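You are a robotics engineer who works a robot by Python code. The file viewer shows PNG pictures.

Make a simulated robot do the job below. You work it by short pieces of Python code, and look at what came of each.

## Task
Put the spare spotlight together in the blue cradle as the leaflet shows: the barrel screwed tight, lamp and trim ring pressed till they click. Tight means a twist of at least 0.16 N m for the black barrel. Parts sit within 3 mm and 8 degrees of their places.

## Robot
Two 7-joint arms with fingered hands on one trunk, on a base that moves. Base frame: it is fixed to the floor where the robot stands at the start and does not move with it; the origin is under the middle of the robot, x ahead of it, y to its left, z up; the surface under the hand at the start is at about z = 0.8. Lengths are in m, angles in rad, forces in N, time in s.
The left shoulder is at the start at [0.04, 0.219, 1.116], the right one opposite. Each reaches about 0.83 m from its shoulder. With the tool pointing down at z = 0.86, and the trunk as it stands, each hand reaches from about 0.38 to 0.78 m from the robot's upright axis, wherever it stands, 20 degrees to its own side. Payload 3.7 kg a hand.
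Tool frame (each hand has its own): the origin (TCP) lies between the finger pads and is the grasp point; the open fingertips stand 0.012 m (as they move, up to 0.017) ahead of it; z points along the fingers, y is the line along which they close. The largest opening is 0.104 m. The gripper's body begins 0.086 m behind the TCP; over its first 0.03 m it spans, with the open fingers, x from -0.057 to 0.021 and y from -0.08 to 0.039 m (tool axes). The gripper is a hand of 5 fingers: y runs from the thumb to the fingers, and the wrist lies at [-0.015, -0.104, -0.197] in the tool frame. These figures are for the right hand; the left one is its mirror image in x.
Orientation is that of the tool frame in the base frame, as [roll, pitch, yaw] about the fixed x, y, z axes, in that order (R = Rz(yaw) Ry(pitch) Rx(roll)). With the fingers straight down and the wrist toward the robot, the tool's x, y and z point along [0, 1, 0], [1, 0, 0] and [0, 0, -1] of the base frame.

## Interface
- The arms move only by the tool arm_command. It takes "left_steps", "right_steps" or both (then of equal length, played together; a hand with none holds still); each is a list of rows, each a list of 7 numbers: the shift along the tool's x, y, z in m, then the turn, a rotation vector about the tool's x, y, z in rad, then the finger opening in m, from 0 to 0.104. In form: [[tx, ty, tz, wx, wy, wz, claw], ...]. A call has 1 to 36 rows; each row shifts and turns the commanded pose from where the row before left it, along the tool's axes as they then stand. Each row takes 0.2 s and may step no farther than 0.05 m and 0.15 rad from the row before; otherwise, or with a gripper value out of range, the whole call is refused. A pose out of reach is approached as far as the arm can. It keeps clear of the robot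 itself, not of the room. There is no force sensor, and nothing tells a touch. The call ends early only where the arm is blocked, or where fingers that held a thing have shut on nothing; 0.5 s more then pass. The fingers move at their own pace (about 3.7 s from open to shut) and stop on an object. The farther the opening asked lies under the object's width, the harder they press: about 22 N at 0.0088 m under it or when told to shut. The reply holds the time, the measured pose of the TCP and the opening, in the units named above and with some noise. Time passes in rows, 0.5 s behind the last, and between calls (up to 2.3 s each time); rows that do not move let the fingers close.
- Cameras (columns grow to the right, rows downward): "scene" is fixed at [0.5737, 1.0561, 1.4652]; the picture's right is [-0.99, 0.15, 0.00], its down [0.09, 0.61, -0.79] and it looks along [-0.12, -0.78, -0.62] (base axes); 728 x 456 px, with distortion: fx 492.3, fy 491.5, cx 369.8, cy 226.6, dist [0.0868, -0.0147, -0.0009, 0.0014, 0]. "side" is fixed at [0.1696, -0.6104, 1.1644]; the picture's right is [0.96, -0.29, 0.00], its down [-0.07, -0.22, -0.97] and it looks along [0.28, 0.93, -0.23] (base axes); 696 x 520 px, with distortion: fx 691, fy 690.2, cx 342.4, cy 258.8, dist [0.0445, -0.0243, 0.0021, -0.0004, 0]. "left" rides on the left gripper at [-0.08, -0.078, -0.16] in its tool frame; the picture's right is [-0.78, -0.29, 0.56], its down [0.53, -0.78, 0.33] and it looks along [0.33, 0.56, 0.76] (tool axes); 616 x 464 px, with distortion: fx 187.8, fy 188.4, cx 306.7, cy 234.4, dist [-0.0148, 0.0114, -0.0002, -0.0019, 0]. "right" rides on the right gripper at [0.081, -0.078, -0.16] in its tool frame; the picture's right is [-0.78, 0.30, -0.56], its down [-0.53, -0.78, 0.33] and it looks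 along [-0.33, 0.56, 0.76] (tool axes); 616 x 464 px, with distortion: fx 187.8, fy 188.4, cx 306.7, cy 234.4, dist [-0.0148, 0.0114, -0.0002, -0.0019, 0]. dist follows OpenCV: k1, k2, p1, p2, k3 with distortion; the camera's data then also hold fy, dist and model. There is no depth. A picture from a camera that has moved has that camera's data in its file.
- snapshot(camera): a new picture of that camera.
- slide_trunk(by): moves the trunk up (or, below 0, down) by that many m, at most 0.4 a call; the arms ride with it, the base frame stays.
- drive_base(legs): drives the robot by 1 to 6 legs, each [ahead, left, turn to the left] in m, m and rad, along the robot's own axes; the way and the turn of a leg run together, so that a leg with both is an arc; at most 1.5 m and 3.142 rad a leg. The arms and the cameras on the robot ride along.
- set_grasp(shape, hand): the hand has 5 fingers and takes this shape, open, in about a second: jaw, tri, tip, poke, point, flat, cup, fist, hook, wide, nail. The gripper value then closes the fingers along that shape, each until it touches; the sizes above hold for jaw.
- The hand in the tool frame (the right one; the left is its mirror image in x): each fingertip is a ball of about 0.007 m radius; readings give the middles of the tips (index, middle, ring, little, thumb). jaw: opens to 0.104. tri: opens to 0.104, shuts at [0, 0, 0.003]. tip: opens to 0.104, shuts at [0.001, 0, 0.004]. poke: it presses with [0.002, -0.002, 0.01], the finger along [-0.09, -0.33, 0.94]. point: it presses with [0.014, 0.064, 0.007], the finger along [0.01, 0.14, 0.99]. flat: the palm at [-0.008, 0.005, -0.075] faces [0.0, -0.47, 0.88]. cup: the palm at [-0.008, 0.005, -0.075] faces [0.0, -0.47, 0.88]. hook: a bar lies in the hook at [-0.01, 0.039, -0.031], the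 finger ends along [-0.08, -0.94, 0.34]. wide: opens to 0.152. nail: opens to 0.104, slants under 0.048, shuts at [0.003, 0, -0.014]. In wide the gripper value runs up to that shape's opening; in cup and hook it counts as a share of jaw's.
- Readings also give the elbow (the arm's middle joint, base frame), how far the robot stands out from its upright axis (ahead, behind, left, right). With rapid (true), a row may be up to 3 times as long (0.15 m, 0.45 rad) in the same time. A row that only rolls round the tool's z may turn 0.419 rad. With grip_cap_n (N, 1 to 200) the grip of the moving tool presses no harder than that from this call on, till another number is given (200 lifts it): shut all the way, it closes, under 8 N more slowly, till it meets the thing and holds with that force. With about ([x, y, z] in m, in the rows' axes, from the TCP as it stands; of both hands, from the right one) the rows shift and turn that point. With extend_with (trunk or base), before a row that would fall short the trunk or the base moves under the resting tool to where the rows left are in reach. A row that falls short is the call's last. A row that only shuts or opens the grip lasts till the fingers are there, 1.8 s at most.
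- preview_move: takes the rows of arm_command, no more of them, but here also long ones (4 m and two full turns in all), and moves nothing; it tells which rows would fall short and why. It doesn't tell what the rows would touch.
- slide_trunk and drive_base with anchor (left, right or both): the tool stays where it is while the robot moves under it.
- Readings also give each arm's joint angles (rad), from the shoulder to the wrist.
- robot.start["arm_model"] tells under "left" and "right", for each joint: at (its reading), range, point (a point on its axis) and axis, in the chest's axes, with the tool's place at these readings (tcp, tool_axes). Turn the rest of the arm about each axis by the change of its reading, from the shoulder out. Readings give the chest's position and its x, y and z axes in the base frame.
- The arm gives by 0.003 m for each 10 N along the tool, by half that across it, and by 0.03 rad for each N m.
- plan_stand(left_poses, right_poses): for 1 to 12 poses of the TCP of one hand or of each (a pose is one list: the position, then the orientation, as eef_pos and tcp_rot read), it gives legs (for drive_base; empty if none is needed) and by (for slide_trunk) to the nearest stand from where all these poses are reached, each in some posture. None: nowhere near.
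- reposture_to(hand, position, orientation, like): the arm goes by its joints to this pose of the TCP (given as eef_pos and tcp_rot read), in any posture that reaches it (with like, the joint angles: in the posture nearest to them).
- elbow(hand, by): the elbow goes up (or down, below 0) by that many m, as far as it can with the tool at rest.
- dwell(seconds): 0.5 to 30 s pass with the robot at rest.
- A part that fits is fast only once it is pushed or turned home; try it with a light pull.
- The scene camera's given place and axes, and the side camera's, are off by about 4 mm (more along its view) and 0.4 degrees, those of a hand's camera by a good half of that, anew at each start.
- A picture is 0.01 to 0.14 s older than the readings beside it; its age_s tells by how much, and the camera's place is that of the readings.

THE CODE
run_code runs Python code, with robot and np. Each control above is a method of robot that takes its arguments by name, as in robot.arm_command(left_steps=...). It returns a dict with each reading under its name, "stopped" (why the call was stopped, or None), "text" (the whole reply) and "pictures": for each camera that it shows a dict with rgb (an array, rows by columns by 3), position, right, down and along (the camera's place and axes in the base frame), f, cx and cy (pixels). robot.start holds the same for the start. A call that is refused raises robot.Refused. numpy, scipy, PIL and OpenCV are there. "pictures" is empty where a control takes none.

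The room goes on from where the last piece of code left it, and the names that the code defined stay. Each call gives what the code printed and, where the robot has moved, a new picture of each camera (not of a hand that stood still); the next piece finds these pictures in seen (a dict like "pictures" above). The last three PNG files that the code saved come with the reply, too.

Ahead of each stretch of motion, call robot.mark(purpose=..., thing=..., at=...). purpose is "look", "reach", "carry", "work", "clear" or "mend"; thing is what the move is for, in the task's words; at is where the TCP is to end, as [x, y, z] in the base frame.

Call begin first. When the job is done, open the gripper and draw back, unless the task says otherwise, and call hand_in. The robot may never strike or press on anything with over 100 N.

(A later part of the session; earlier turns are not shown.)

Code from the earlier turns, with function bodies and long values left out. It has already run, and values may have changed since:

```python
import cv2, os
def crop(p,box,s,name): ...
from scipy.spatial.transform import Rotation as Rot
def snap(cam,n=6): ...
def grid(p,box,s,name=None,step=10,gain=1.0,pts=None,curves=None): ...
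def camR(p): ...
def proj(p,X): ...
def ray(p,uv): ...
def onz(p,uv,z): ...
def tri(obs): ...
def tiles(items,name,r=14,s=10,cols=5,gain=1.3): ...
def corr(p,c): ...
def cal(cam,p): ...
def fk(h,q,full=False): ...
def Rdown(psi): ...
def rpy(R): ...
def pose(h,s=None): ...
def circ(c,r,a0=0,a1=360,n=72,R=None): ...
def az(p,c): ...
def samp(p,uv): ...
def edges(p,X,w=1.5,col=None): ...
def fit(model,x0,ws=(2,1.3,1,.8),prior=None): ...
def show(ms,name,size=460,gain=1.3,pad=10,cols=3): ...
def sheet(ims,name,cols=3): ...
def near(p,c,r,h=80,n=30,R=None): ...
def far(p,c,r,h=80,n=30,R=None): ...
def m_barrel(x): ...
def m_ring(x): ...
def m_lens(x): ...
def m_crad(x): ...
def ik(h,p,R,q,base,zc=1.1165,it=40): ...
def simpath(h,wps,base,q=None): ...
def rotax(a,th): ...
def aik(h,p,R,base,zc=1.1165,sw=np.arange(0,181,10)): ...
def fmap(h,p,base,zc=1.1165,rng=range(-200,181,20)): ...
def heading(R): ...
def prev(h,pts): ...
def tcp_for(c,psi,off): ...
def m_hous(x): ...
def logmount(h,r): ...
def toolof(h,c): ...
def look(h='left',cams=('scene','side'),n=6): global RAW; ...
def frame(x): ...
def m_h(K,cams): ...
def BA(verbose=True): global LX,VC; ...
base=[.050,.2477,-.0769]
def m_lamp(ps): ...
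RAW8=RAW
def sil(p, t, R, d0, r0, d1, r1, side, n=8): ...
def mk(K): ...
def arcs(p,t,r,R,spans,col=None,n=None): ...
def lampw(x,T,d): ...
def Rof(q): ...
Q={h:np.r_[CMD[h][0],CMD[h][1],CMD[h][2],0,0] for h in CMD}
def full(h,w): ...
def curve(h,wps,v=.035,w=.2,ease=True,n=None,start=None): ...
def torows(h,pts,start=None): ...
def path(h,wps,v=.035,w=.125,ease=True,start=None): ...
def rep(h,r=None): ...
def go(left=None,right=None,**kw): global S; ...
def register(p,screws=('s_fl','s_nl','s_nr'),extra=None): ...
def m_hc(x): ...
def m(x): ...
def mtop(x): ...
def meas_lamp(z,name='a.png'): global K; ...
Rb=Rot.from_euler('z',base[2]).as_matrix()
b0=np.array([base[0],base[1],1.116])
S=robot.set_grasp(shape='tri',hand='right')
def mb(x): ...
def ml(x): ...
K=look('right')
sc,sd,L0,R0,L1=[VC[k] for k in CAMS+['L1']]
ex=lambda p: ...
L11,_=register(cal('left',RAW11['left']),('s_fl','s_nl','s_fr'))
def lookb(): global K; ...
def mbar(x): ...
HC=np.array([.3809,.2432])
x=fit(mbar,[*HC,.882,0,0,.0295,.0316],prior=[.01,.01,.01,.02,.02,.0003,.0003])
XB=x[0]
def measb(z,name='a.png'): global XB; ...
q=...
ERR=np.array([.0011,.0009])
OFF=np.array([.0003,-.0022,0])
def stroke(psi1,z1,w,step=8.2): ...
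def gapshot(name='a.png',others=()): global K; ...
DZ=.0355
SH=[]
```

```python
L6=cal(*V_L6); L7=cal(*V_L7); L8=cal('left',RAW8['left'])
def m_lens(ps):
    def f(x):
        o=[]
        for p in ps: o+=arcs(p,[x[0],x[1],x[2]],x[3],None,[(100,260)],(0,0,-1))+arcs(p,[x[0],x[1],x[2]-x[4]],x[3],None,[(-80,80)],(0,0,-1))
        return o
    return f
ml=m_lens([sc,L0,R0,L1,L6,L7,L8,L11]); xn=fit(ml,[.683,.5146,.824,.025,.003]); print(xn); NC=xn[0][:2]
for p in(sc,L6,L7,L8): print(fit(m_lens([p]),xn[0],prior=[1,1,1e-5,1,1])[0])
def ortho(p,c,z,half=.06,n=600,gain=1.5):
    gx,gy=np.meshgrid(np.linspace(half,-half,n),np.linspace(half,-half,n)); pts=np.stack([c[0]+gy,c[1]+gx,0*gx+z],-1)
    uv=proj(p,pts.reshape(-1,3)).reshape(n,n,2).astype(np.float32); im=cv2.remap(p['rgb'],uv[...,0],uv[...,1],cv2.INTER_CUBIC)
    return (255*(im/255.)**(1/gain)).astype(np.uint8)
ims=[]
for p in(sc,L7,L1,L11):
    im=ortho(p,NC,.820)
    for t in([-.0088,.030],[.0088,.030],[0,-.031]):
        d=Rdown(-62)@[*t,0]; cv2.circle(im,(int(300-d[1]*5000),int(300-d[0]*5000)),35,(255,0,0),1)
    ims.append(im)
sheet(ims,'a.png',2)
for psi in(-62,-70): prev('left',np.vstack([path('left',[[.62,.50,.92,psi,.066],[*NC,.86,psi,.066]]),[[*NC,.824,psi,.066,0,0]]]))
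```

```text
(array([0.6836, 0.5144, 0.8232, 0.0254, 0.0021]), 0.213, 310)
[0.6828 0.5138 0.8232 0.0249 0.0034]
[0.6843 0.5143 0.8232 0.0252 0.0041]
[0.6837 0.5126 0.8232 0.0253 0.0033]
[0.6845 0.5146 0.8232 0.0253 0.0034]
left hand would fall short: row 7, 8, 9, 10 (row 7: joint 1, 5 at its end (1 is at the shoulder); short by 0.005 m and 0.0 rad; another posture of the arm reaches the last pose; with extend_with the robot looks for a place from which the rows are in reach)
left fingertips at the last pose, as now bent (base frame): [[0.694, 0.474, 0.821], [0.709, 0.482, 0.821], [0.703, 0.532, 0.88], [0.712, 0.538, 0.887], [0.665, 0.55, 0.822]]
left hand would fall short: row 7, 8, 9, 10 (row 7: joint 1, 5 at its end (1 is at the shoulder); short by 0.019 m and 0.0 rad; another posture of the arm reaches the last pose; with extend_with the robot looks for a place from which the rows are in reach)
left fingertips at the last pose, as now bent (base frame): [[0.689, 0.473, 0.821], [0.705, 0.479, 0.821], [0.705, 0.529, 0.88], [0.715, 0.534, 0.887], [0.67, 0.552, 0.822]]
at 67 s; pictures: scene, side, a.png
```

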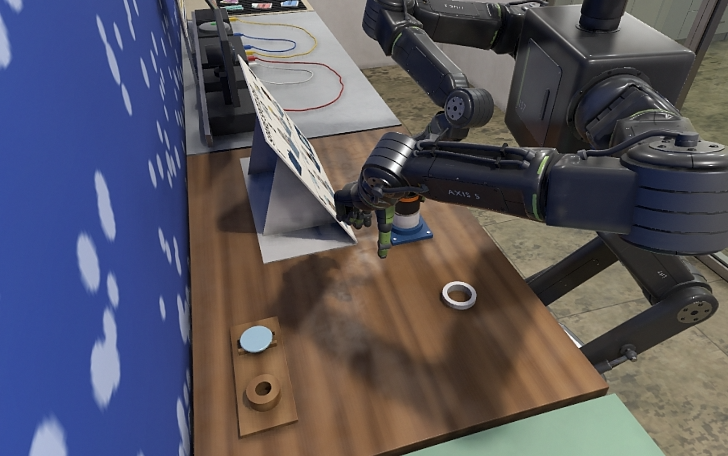

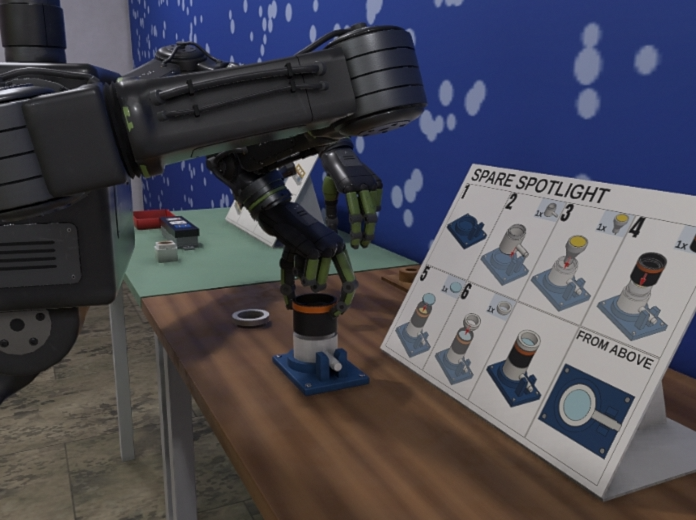

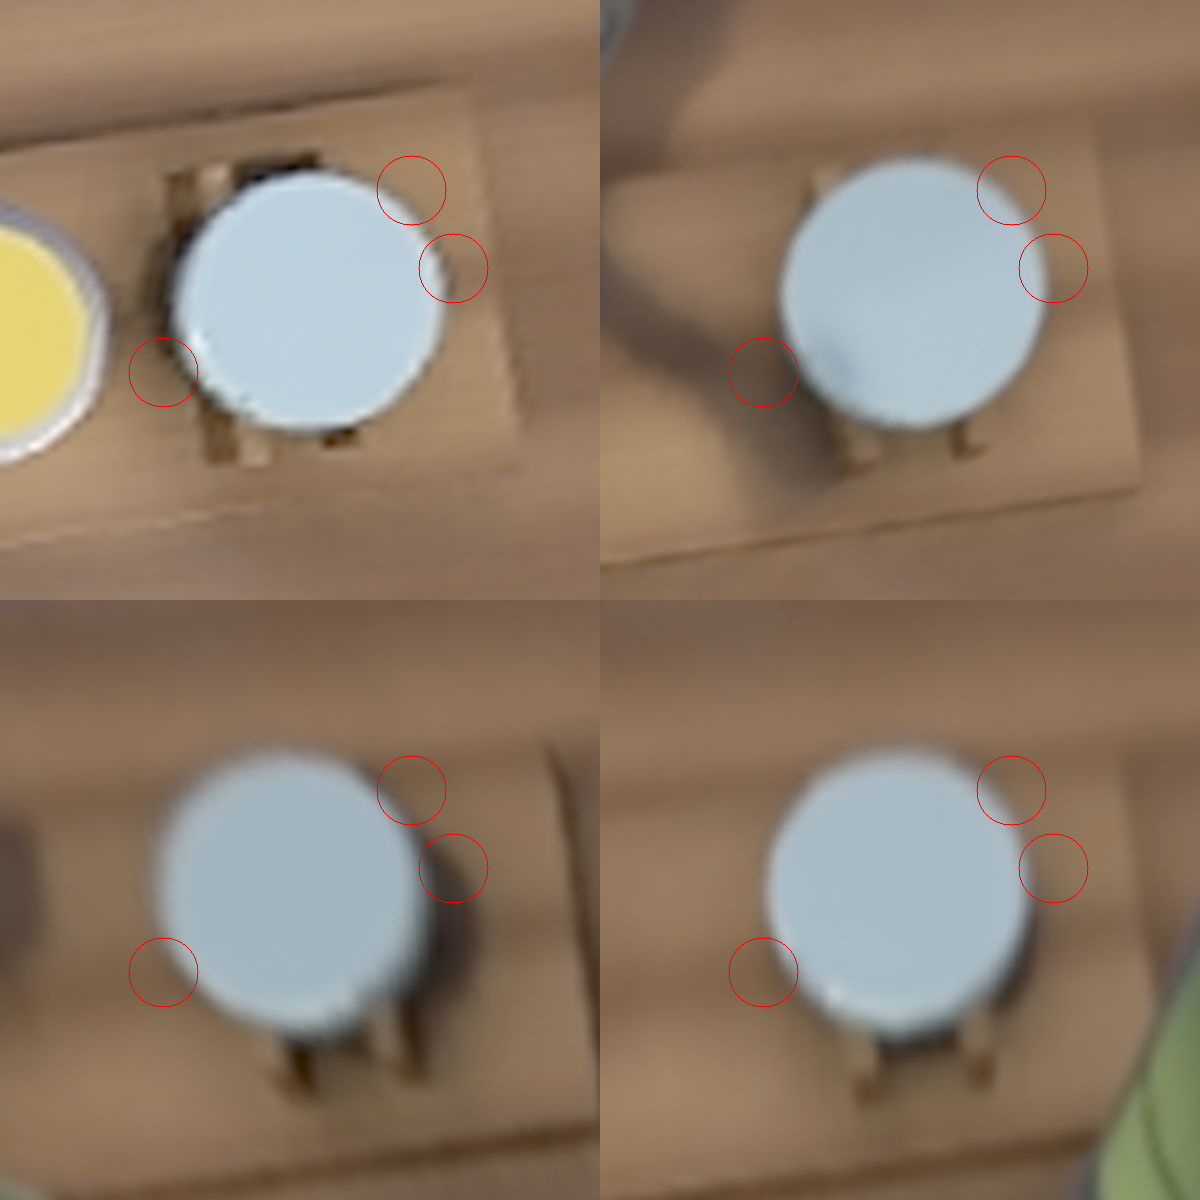

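```python
ql=np.array(S['left_joint angles']); print(ql)
for tgt,psi in[([.56,.52,.96],-65),([.52,.55,.97],-65),([.55,.50,.97],-50),([.62,.52,.95],-70),([.683,.514,.90],-70)]:
  for a,i,qq in aik('left',tgt,Rdown(psi),base):
    if qq[5]<0 and i==0 and a in(50,70,90):
        F=[fk('left',ql+(qq-ql)*t) for t in np.linspace(0,1,7)]
        tr=np.array([Rb@f[0]+b0 for f in F]); print(tgt,psi,a,qq.round(2),tr.round(2).tolist()[1:-1],'tilt',round(max(np.degrees(np.arccos(-f[1][2,2].clip(-1,1))) for f in F)))
for psi in(-55,-50,-45,-40): print(psi); prev('left',np.vstack([path('left',[[.62,.50,.92,psi,.066],[*NC,.86,psi,.066]]),[[*NC,.824,psi,.066,0,0]]]))
```

```text
[-0.894  2.035  0.813  1.977  2.201 -0.799 -0.712]
[0.56, 0.52, 0.96] -65 50 [ 0.89  0.93 -0.4   1.6   1.55 -1.63 -0.61] [[0.5, 0.53, 0.97], [0.5, 0.6, 0.98], [0.5, 0.63, 0.96], [0.51, 0.62, 0.94], [0.53, 0.58, 0.94]] tilt 6
[0.56, 0.52, 0.96] -65 70 [ 1.17  1.12 -0.89  1.6   1.79 -1.37 -0.64] [[0.5, 0.52, 0.97], [0.5, 0.59, 0.97], [0.5, 0.61, 0.96], [0.51, 0.6, 0.94], [0.53, 0.56, 0.94]] tilt 5
[0.56, 0.52, 0.96] -65 90 [ 1.75  1.19 -1.67  1.6   2.05 -1.13 -0.73] [[0.5, 0.53, 0.96], [0.49, 0.59, 0.96], [0.5, 0.6, 0.95], [0.51, 0.57, 0.93], [0.54, 0.54, 0.94]] tilt 11
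[0.52, 0.55, 0.97] -65 50 [ 0.74  1.02 -0.22  1.71  1.62 -1.67 -0.61] [[0.49, 0.52, 0.97], [0.49, 0.58, 0.98], [0.48, 0.61, 0.98], [0.48, 0.61, 0.96], [0.5, 0.59, 0.96]] tilt 6
[0.52, 0.55, 0.97] -65 70 [ 1.01  1.25 -0.71  1.71  1.84 -1.41 -0.65] [[0.49, 0.51, 0.97], [0.49, 0.57, 0.98], [0.49, 0.6, 0.97], [0.49, 0.6, 0.96], [0.5, 0.58, 0.96]] tilt 5
[0.52, 0.55, 0.97] -65 90 [ 1.92  1.33 -1.83  1.71  2.09 -1.15 -0.76] [[0.49, 0.53, 0.97], [0.48, 0.59, 0.97], [0.48, 0.61, 0.96], [0.49, 0.59, 0.95], [0.5, 0.56, 0.95]] tilt 8
[0.55, 0.5, 0.97] -50 50 [ 0.83  0.93 -0.35  1.8   1.41 -1.58 -0.25] [[0.49, 0.52, 0.97], [0.49, 0.58, 0.97], [0.49, 0.61, 0.96], [0.5, 0.59, 0.95], [0.52, 0.55, 0.95]] tilt 5
[0.55, 0.5, 0.97] -50 70 [ 1.12  1.16 -0.83  1.8   1.61 -1.3  -0.23] [[0.49, 0.52, 0.96], [0.49, 0.57, 0.97], [0.49, 0.59, 0.96], [0.5, 0.58, 0.95], [0.53, 0.54, 0.95]] tilt 4
[0.55, 0.5, 0.97] -50 90 [ 1.82  1.24 -1.71  1.8   1.84 -1.02 -0.28] [[0.49, 0.53, 0.96], [0.49, 0.58, 0.97], [0.49, 0.59, 0.95], [0.51, 0.56, 0.94], [0.53, 0.52, 0.95]] tilt 10
[0.62, 0.52, 0.95] -70 50 [ 1.1   0.8  -0.59  1.25  1.54 -1.62 -0.86] [[0.51, 0.55, 0.97], [0.52, 0.64, 0.98], [0.52, 0.67, 0.95], [0.54, 0.65, 0.92], [0.58, 0.59, 0.92]] tilt 8
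[0.62, 0.52, 0.95] -70 70 [ 1.33  0.94 -1.05  1.25  1.82 -1.41 -0.88] [[0.51, 0.55, 0.97], [0.51, 0.63, 0.97], [0.52, 0.65, 0.94], [0.55, 0.63, 0.91], [0.58, 0.57, 0.91]] tilt 9
[0.62, 0.52, 0.95] -70 90 [ 1.66  0.99 -1.61  1.25  2.12 -1.22 -0.97] [[0.51, 0.55, 0.96], [0.51, 0.62, 0.95], [0.52, 0.63, 0.92], [0.55, 0.59, 0.9], [0.58, 0.54, 0.91]] tilt 15
[0.683, 0.514, 0.9] -70 50 [ 1.23  0.62 -0.71  0.81  1.49 -1.52 -1.11] [[0.53, 0.58, 0.98], [0.54, 0.69, 0.97], [0.55, 0.73, 0.91], [0.58, 0.69, 0.86], [0.64, 0.6, 0.85]] tilt 11
[0.683, 0.514, 0.9] -70 70 [ 1.36  0.7  -1.12  0.81  1.81 -1.38 -1.12] [[0.53, 0.58, 0.97], [0.53, 0.68, 0.95], [0.54, 0.7, 0.89], [0.58, 0.65, 0.85], [0.63, 0.57, 0.85]] tilt 13
[0.683, 0.514, 0.9] -70 90 [ 1.53  0.73 -1.56  0.81  2.15 -1.25 -1.18] [[0.52, 0.58, 0.96], [0.52, 0.66, 0.93], [0.54, 0.67, 0.87], [0.57, 0.61, 0.83], [0.63, 0.54, 0.83]] tilt 19
-55
left hand would fall short: row 8, 9, 10 (row 8: joint 1, 5 at its end (1 is at the shoulder); short by 0.018 m and 0.0 rad; another posture of the arm reaches the last pose; with extend_with the robot looks for a place from which the rows are in reach)
left fingertips at the last pose, as now bent (base frame): [[0.699, 0.476, 0.821], [0.713, 0.485, 0.821], [0.7, 0.534, 0.88], [0.709, 0.541, 0.887], [0.66, 0.547, 0.822]]
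-50
left hand would fall short: row 8, 9, 10 (row 8: joint 1, 5 at its end (1 is at the shoulder); short by 0.009 m and 0.0 rad; another posture of the arm reaches the last pose; with extend_with the robot looks for a place from which the rows are in reach)
left fingertips at the last pose, as now bent (base frame): [[0.702, 0.477, 0.821], [0.716, 0.488, 0.821], [0.699, 0.535, 0.88], [0.706, 0.543, 0.887], [0.658, 0.545, 0.822]]
-45
left hand would fall short: row 10, 11 (row 10: joint 1, 5 at its end (1 is at the shoulder); short by 0.01 m and 0.0 rad; another posture of the arm reaches the last pose; with extend_with the robot looks for a place from which the rows are in reach)
left fingertips at the last pose, as now bent (base frame): [[0.705, 0.479, 0.821], [0.717, 0.491, 0.821], [0.697, 0.536, 0.88], [0.704, 0.545, 0.887], [0.655, 0.543, 0.822]]
-40
left hand would fall short: row 13 (row 13: joint 1, 5 at its end (1 is at the shoulder); short by 0.035 m and 0.0 rad; another posture of the arm reaches the last pose; with extend_with the robot looks for a place from which the rows are in reach)
left fingertips at the last pose, as now bent (base frame): [[0.709, 0.481, 0.821], [0.719, 0.494, 0.821], [0.695, 0.537, 0.88], [0.701, 0.546, 0.887], [0.652, 0.54, 0.822]]
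at 67 s; pictures: scene, side
```

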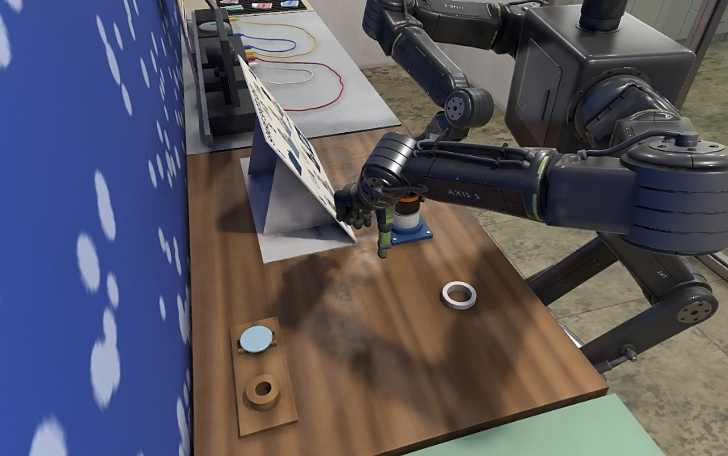

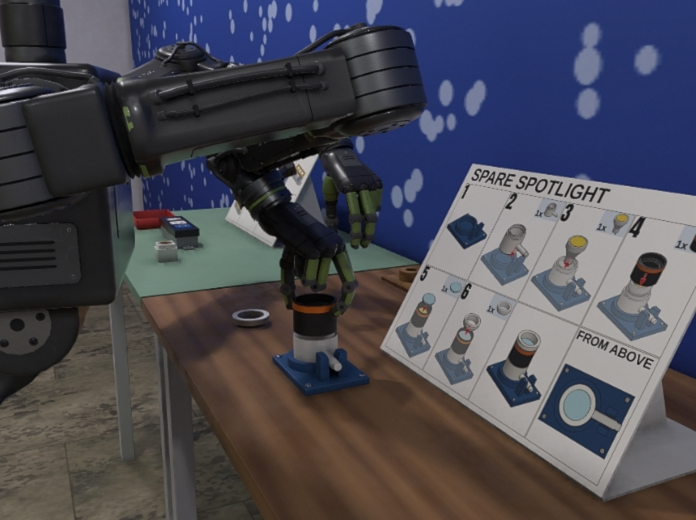

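```python
robot.mark(purpose='reach',thing='lens',at=[.62,.52,.95])
try:
    S=robot.reposture_to(hand='left',position=[.62,.52,.95],orientation=rpy(Rdown(-70)),like=[1.33,.94,-1.05,1.25,1.82,-1.41,-.88])
    Q['left']=np.array([.62,.52,.95,-70,.066,0,0]); rep('left'); rep('right')
except robot.Refused as e: print('refused',e)
gapshot(); prev('right',stroke(-245,Q['right'][2]-.0015,.042))
```

```text
left t 71.4 pos [0.6196 0.5219 0.9505] err mm [-0.4  1.9  0.5] psi -70.2 rot err [ 0.004  0.003 -0.004] w 0.066 stop None
  tips [[-0.0096, 0.0404, 0.0047], [0.008, 0.0401, 0.0039], [-0.0008, -0.0413, 0.0022]] q [1.299, 0.929, -0.99, 1.251, 1.791, -1.445, -0.871] elbow [0.3219, 0.6878, 1.0721] chest [0.051, 0.2479, 1.1162]
right t 71.4 pos [0.3815 0.2409 0.8919] err mm [-2.  -1.6  3.6] psi -39.9 rot err [0.005 0.    0.001] w 0.0502 stop None
  tips [[0.0081, 0.03, 0.0031], [-0.009, 0.0288, 0.0044], [0.0006, -0.0372, 0.0028]] q [1.773, -0.024, -1.798, 2.068, -1.787, 1.848, -0.457] elbow [0.3815, 0.0291, 1.1751] chest [0.051, 0.2479, 1.1162]
barrel bottom z (array([0.8583]), 0.207, 15)
every row is in reach
right fingertips at the last pose, as now bent (base frame): [[0.36, 0.269, 0.883], [0.376, 0.275, 0.883], [0.405, 0.252, 0.953], [0.416, 0.255, 0.957], [0.395, 0.211, 0.884]]
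at 71 s; pictures: scene, left, side, a.png
```

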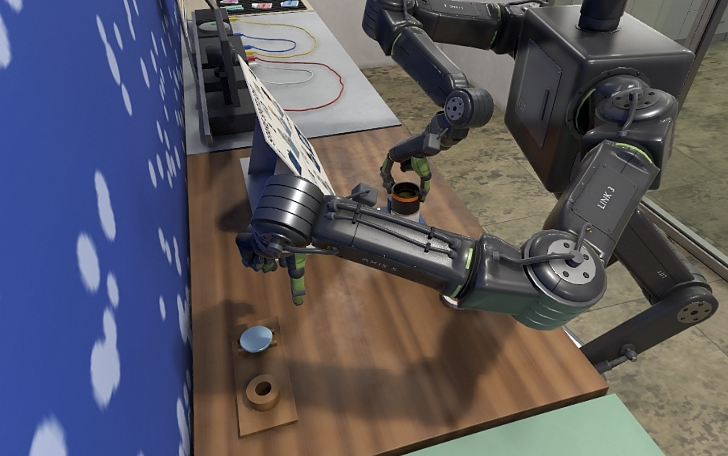

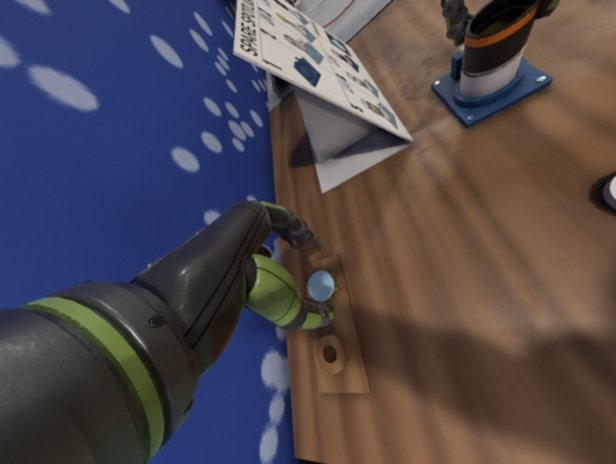

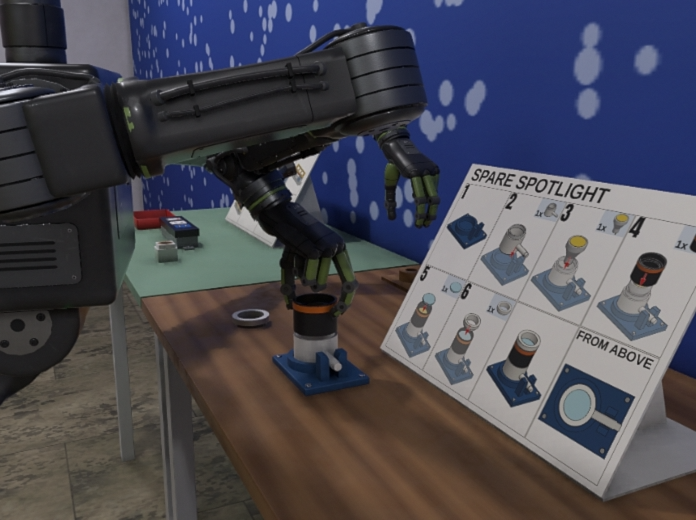

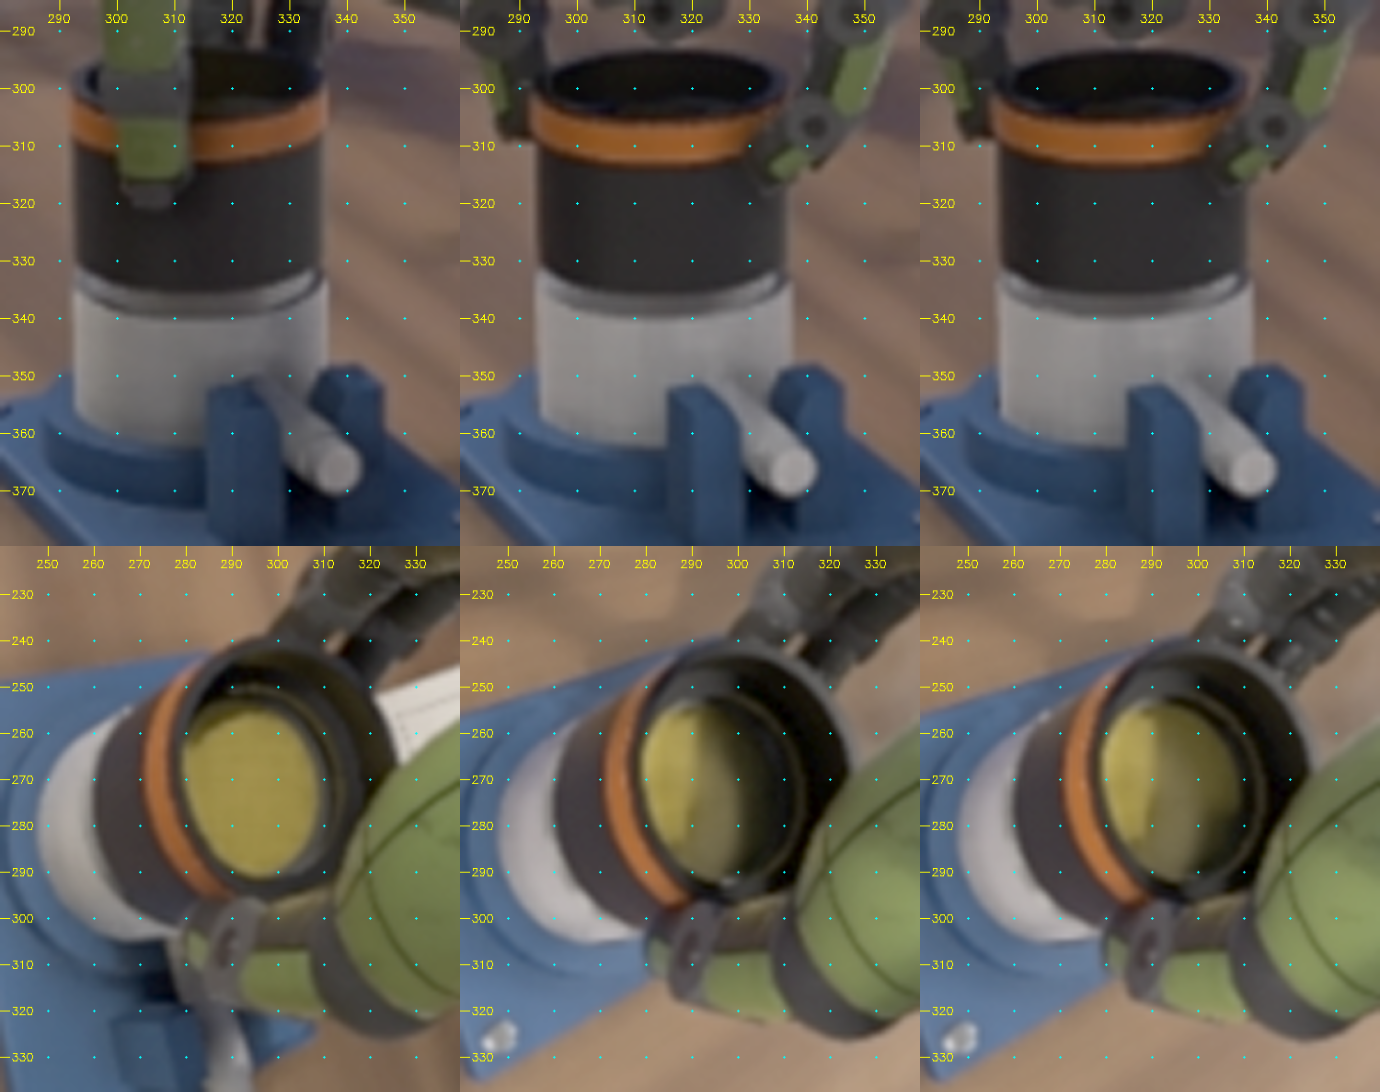

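```python
robot.mark(purpose='work',thing='black barrel',at=[.382,.243,.888])
OFF=np.array([.0003,-.0028,0]); ERR=np.array([.0008,.0009])
go(right=stroke(-140,Q['right'][2]-.001,.042)); gapshot()
```

```text
right t 74.4 pos [0.3773 0.2424 0.8922] err mm [-2.1 -0.1  4.9] psi -139.8 rot err [ 0.006 -0.006  0.003] w 0.05 stop None
  tips [[0.0081, 0.03, 0.0031], [-0.009, 0.0288, 0.0044], [-0.0014, -0.0377, 0.0035]] q [1.6, -0.035, -1.693, 1.494, -1.086, 1.913, 0.799] elbow [0.3885, 0.0339, 1.1243] chest [0.0508, 0.2502, 1.1182]
["right joints allow a turn about the tool's z of: [2.269, -3.665]"]
barrel bottom z (array([0.8575]), 0.189, 15)
at 74 s; pictures: scene, right, side, a.png
```

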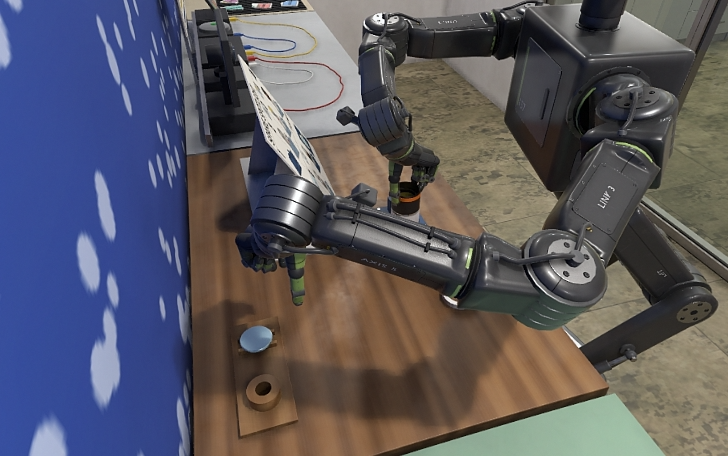

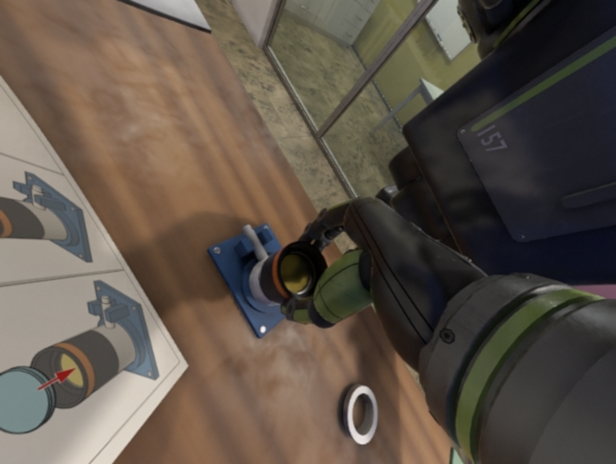

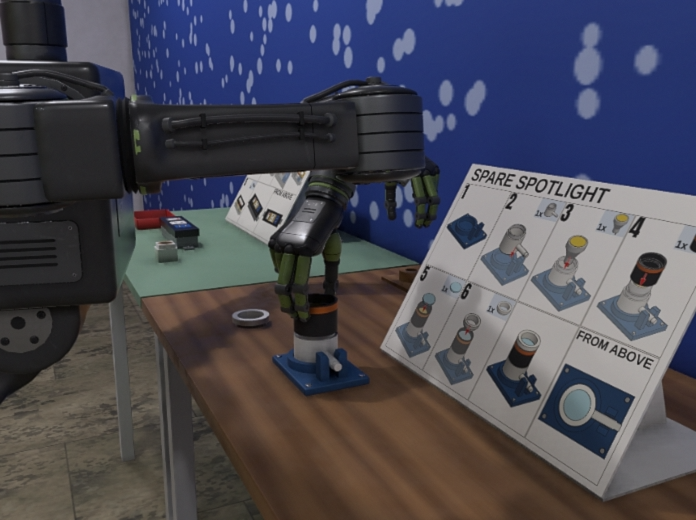

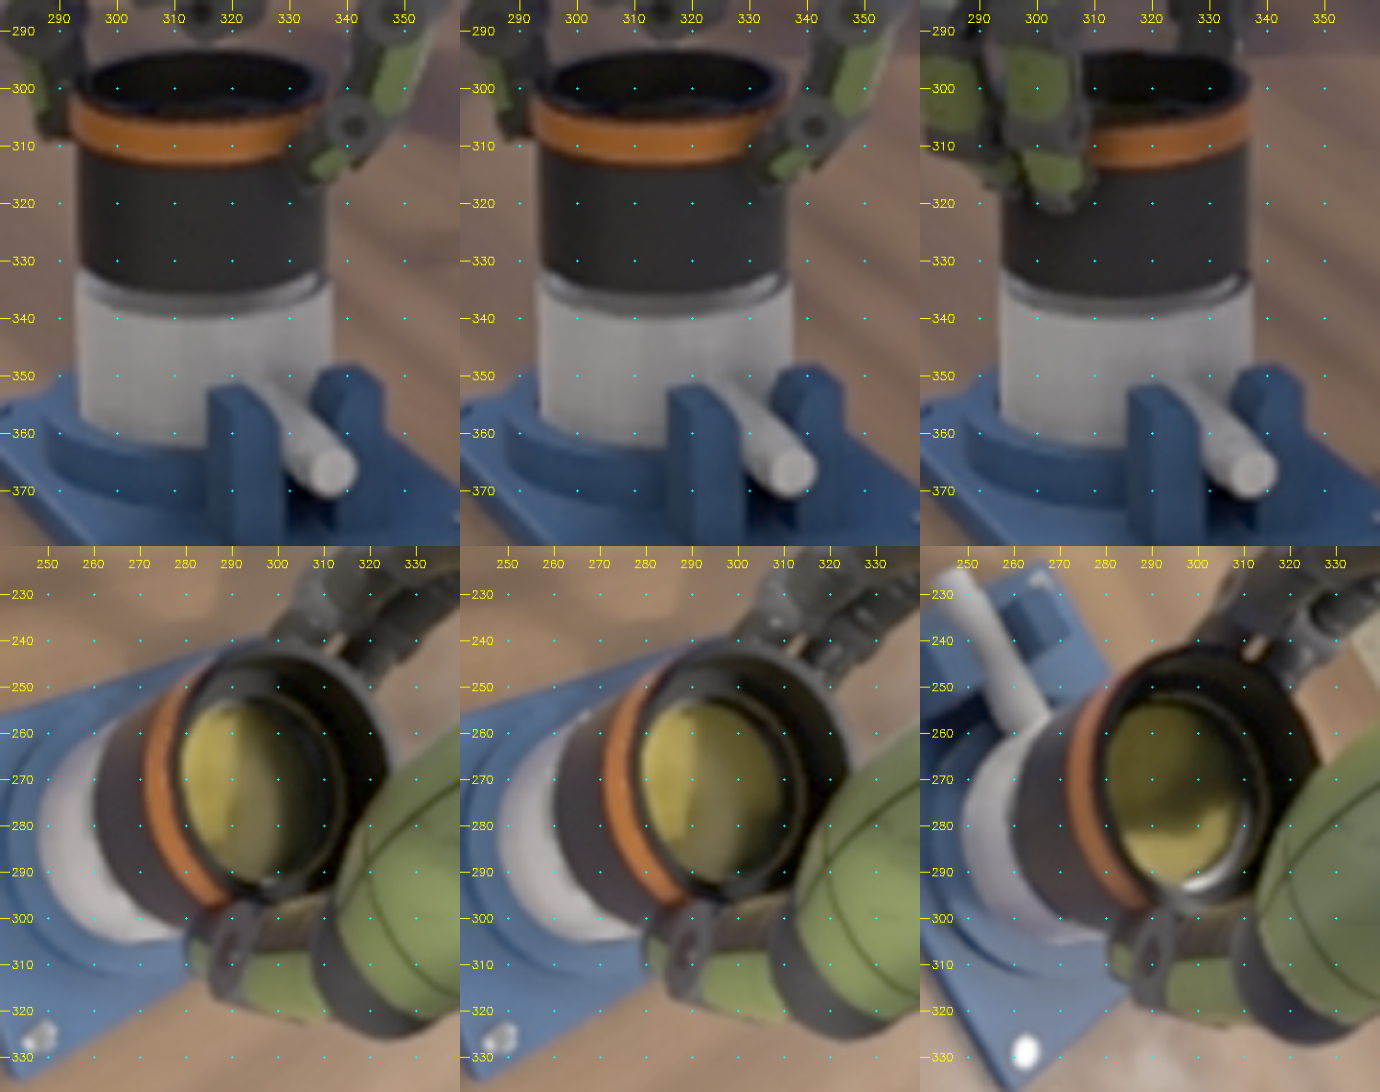

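```python
OFF=np.array([-.0003,-.0036,0])
go(right=stroke(-250,Q['right'][2]-.0002,.042)); gapshot()
```

```text
right t 77.5 pos [0.3805 0.2473 0.8918] err mm [ 0.3 -0.1  4.7] psi 110.1 rot err [0.    0.001 0.002] w 0.0497 stop None
  tips [[0.0091, 0.0293, 0.0037], [-0.009, 0.0288, 0.0044], [0.0017, -0.0372, 0.0025]] q [1.738, 0.466, -1.854, 1.939, -1.051, 0.806, 2.356] elbow [0.3527, -0.1222, 1.1631] chest [0.051, 0.2484, 1.1166]
["right joints allow a turn about the tool's z of: [0.349, -5.585]"]
barrel bottom z (array([0.8567]), 0.103, 15)
at 77 s; pictures: scene, right, side, a.png
```

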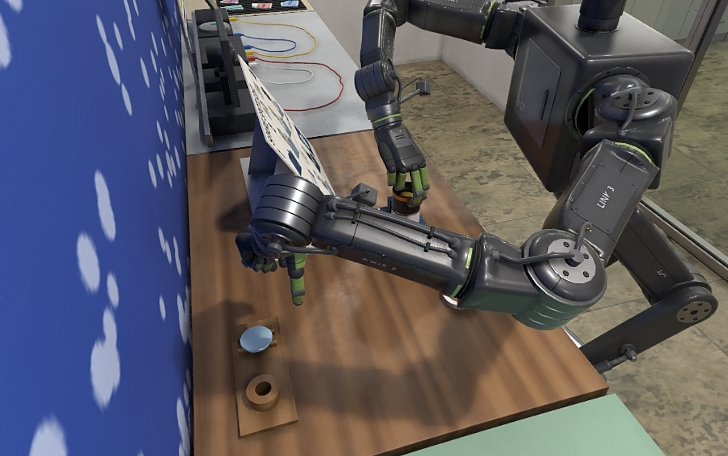

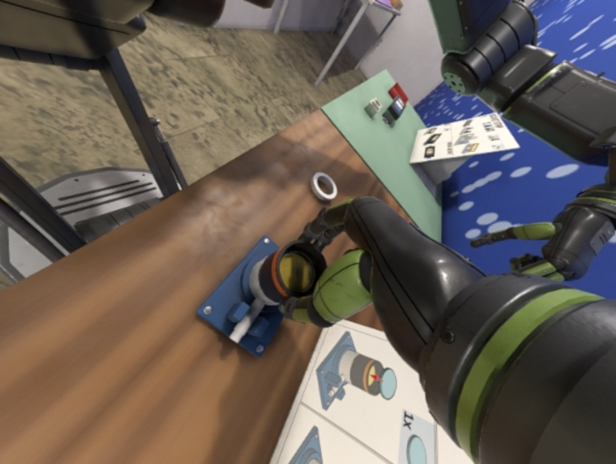

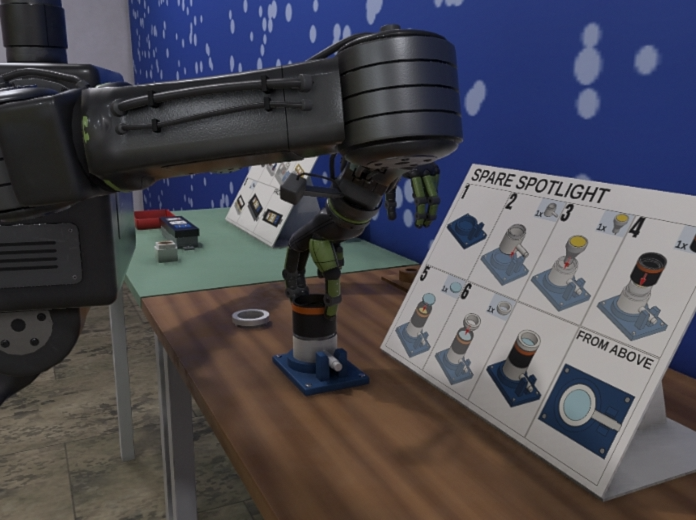

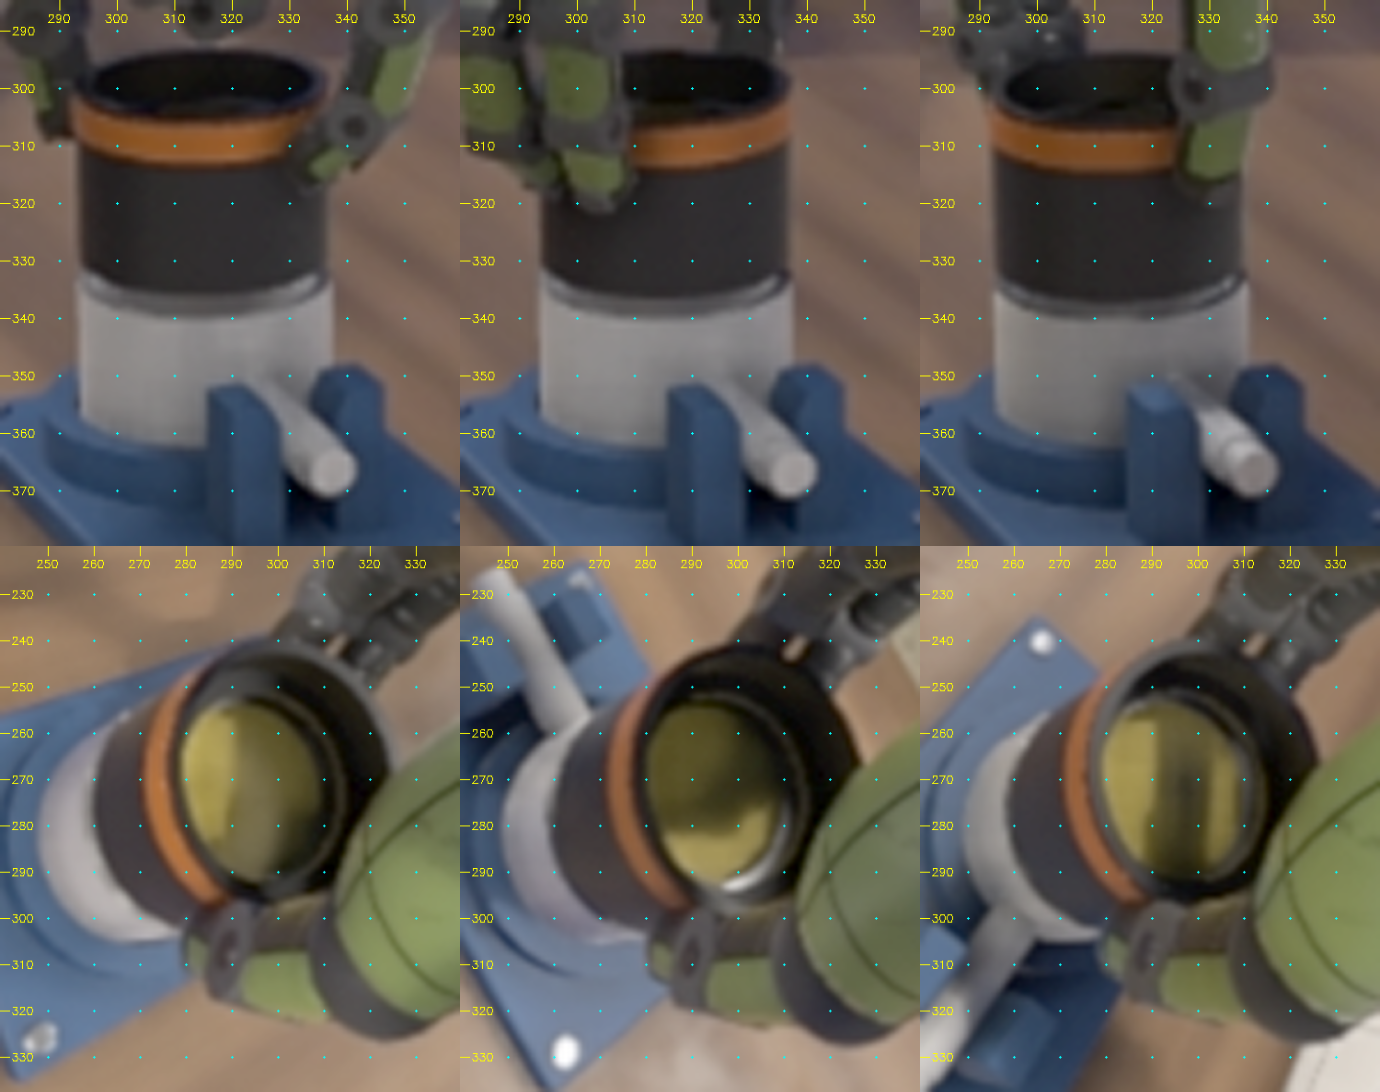

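```python
def regrip(psi1,z,cap=14):
    global OFF
    OFF=np.array([0,-.0012,0]); q=Q['right'].copy(); q[4]=.074; o=[q.copy()]
    q[:3]=[*(HC+ERR*.6),z]; q[3]+=8; o.append(q.copy())
    n=int(np.ceil((psi1-7-q[3])/13))
    for a in np.linspace(q[3],psi1-7,n+1)[1:]: q[3]=a; o.append(q.copy())
    q[:2]=HC+ERR-(Rdown(psi1)@OFF)[:2]; q[3]=psi1; o.append(q.copy()); o.append(q.copy())
    q[4]=.042; o.append(q.copy())
    go(right=np.array(o),grip_cap_n=cap)
regrip(60,.8855); DZ=pose('right')[0][2]-.8567; gapshot()
```

```text
right t 85.0 pos [0.3802 0.2439 0.8877] err mm [-2.1 -1.2  2.2] psi 60.1 rot err [0.    0.002 0.002] w 0.0503 stop None
  tips [[0.009, 0.032, 0.0047], [-0.009, 0.032, 0.0036], [0.0008, -0.0342, 0.0033]] q [1.937, 0.461, -2.058, 2.272, -2.103, 0.649, -2.157] elbow [0.3351, -0.1238, 1.211] chest [0.0509, 0.2487, 1.1154]
["right joints allow a turn about the tool's z of: [5.76, -0.175]"]
barrel bottom z (array([0.8567]), 0.099, 15)
at 85 s; pictures: scene, right, side, a.png
```

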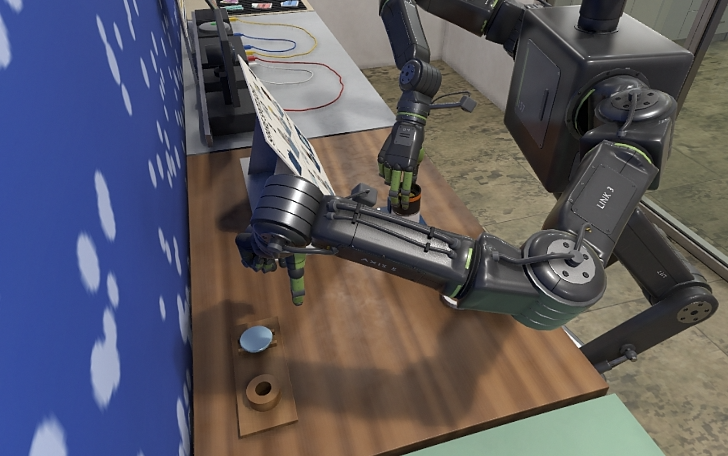

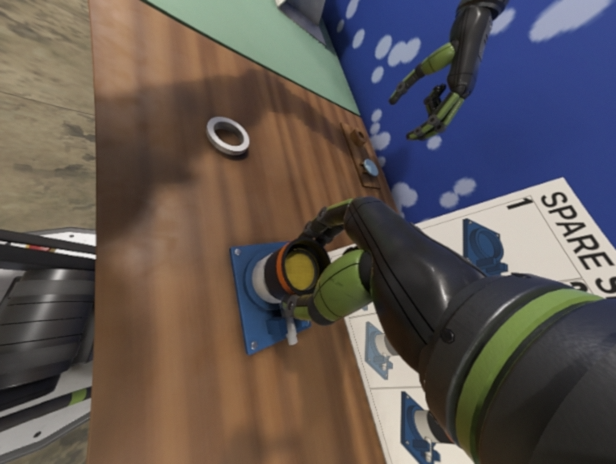

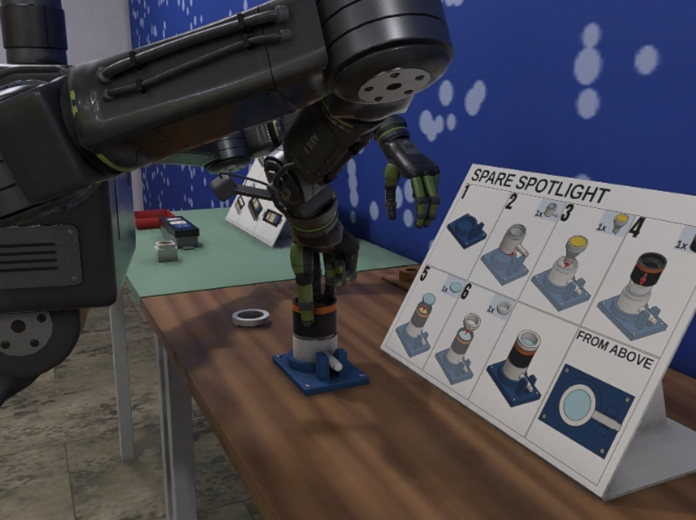

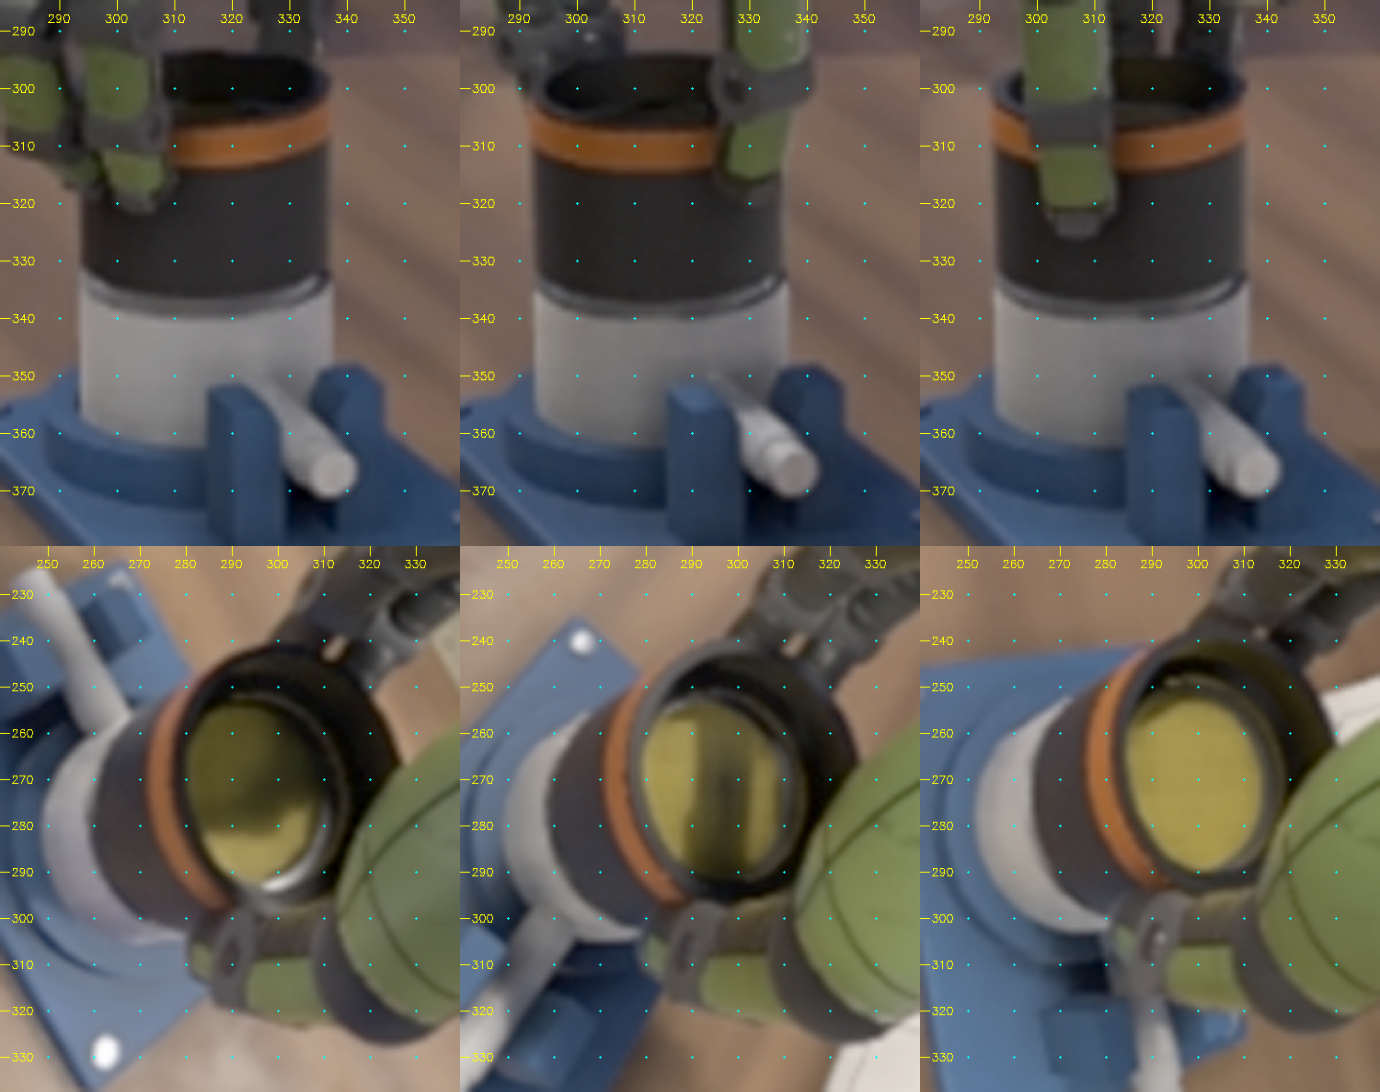

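```python
OFF=np.array([0,-.001,0]); ERR=np.array([.001,.0008])
def yawerr(): return Rot.from_matrix(pose('right')[1]@Rof(Q['right']).T).as_rotvec()[2]
go(right=stroke(-120,Q['right'][2]-.0022,.042)); gapshot()
if yawerr()<.009 and not S['stopped']:
    OFF=np.array([0,-.0016,0]); go(right=stroke(-250,Q['right'][2]-.0009,.042)); gapshot()
```

```text
right t 89.8 pos [0.3804 0.2435 0.8859] err mm [-1.   0.4  2.6] psi -119.8 rot err [-0.002  0.004  0.004] w 0.0494 stop None
  tips [[0.009, 0.032, 0.0047], [-0.009, 0.032, 0.0036], [0.0001, -0.0349, 0.0029]] q [1.609, -0.093, -1.712, 1.531, -1.21, 1.993, 0.539] elbow [0.388, 0.05, 1.1289] chest [0.0518, 0.2486, 1.1169]
["right joints allow a turn about the tool's z of: [2.618, -3.316]"]
barrel bottom z (array([0.8523]), 0.105, 15)
right t 93.3 pos [0.3804 0.2453 0.8859] err mm [-1.  -0.2  3.5] psi 110.0 rot err [ 0.006  0.001 -0.   ] w 0.0497 stop None
  tips [[0.0102, 0.0313, 0.0046], [-0.009, 0.032, 0.0036], [0.0001, -0.0349, 0.0029]] q [1.71, 0.476, -1.847, 1.937, -1.073, 0.81, 2.356] elbow [0.3494, -0.1272, 1.1514] chest [0.0518, 0.2471, 1.1164]
["right joints allow a turn about the tool's z of: [0.349, -5.585]"]
barrel bottom z (array([0.8522]), 0.192, 15)
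at 93 s; pictures: scene, right, side, a.png
```

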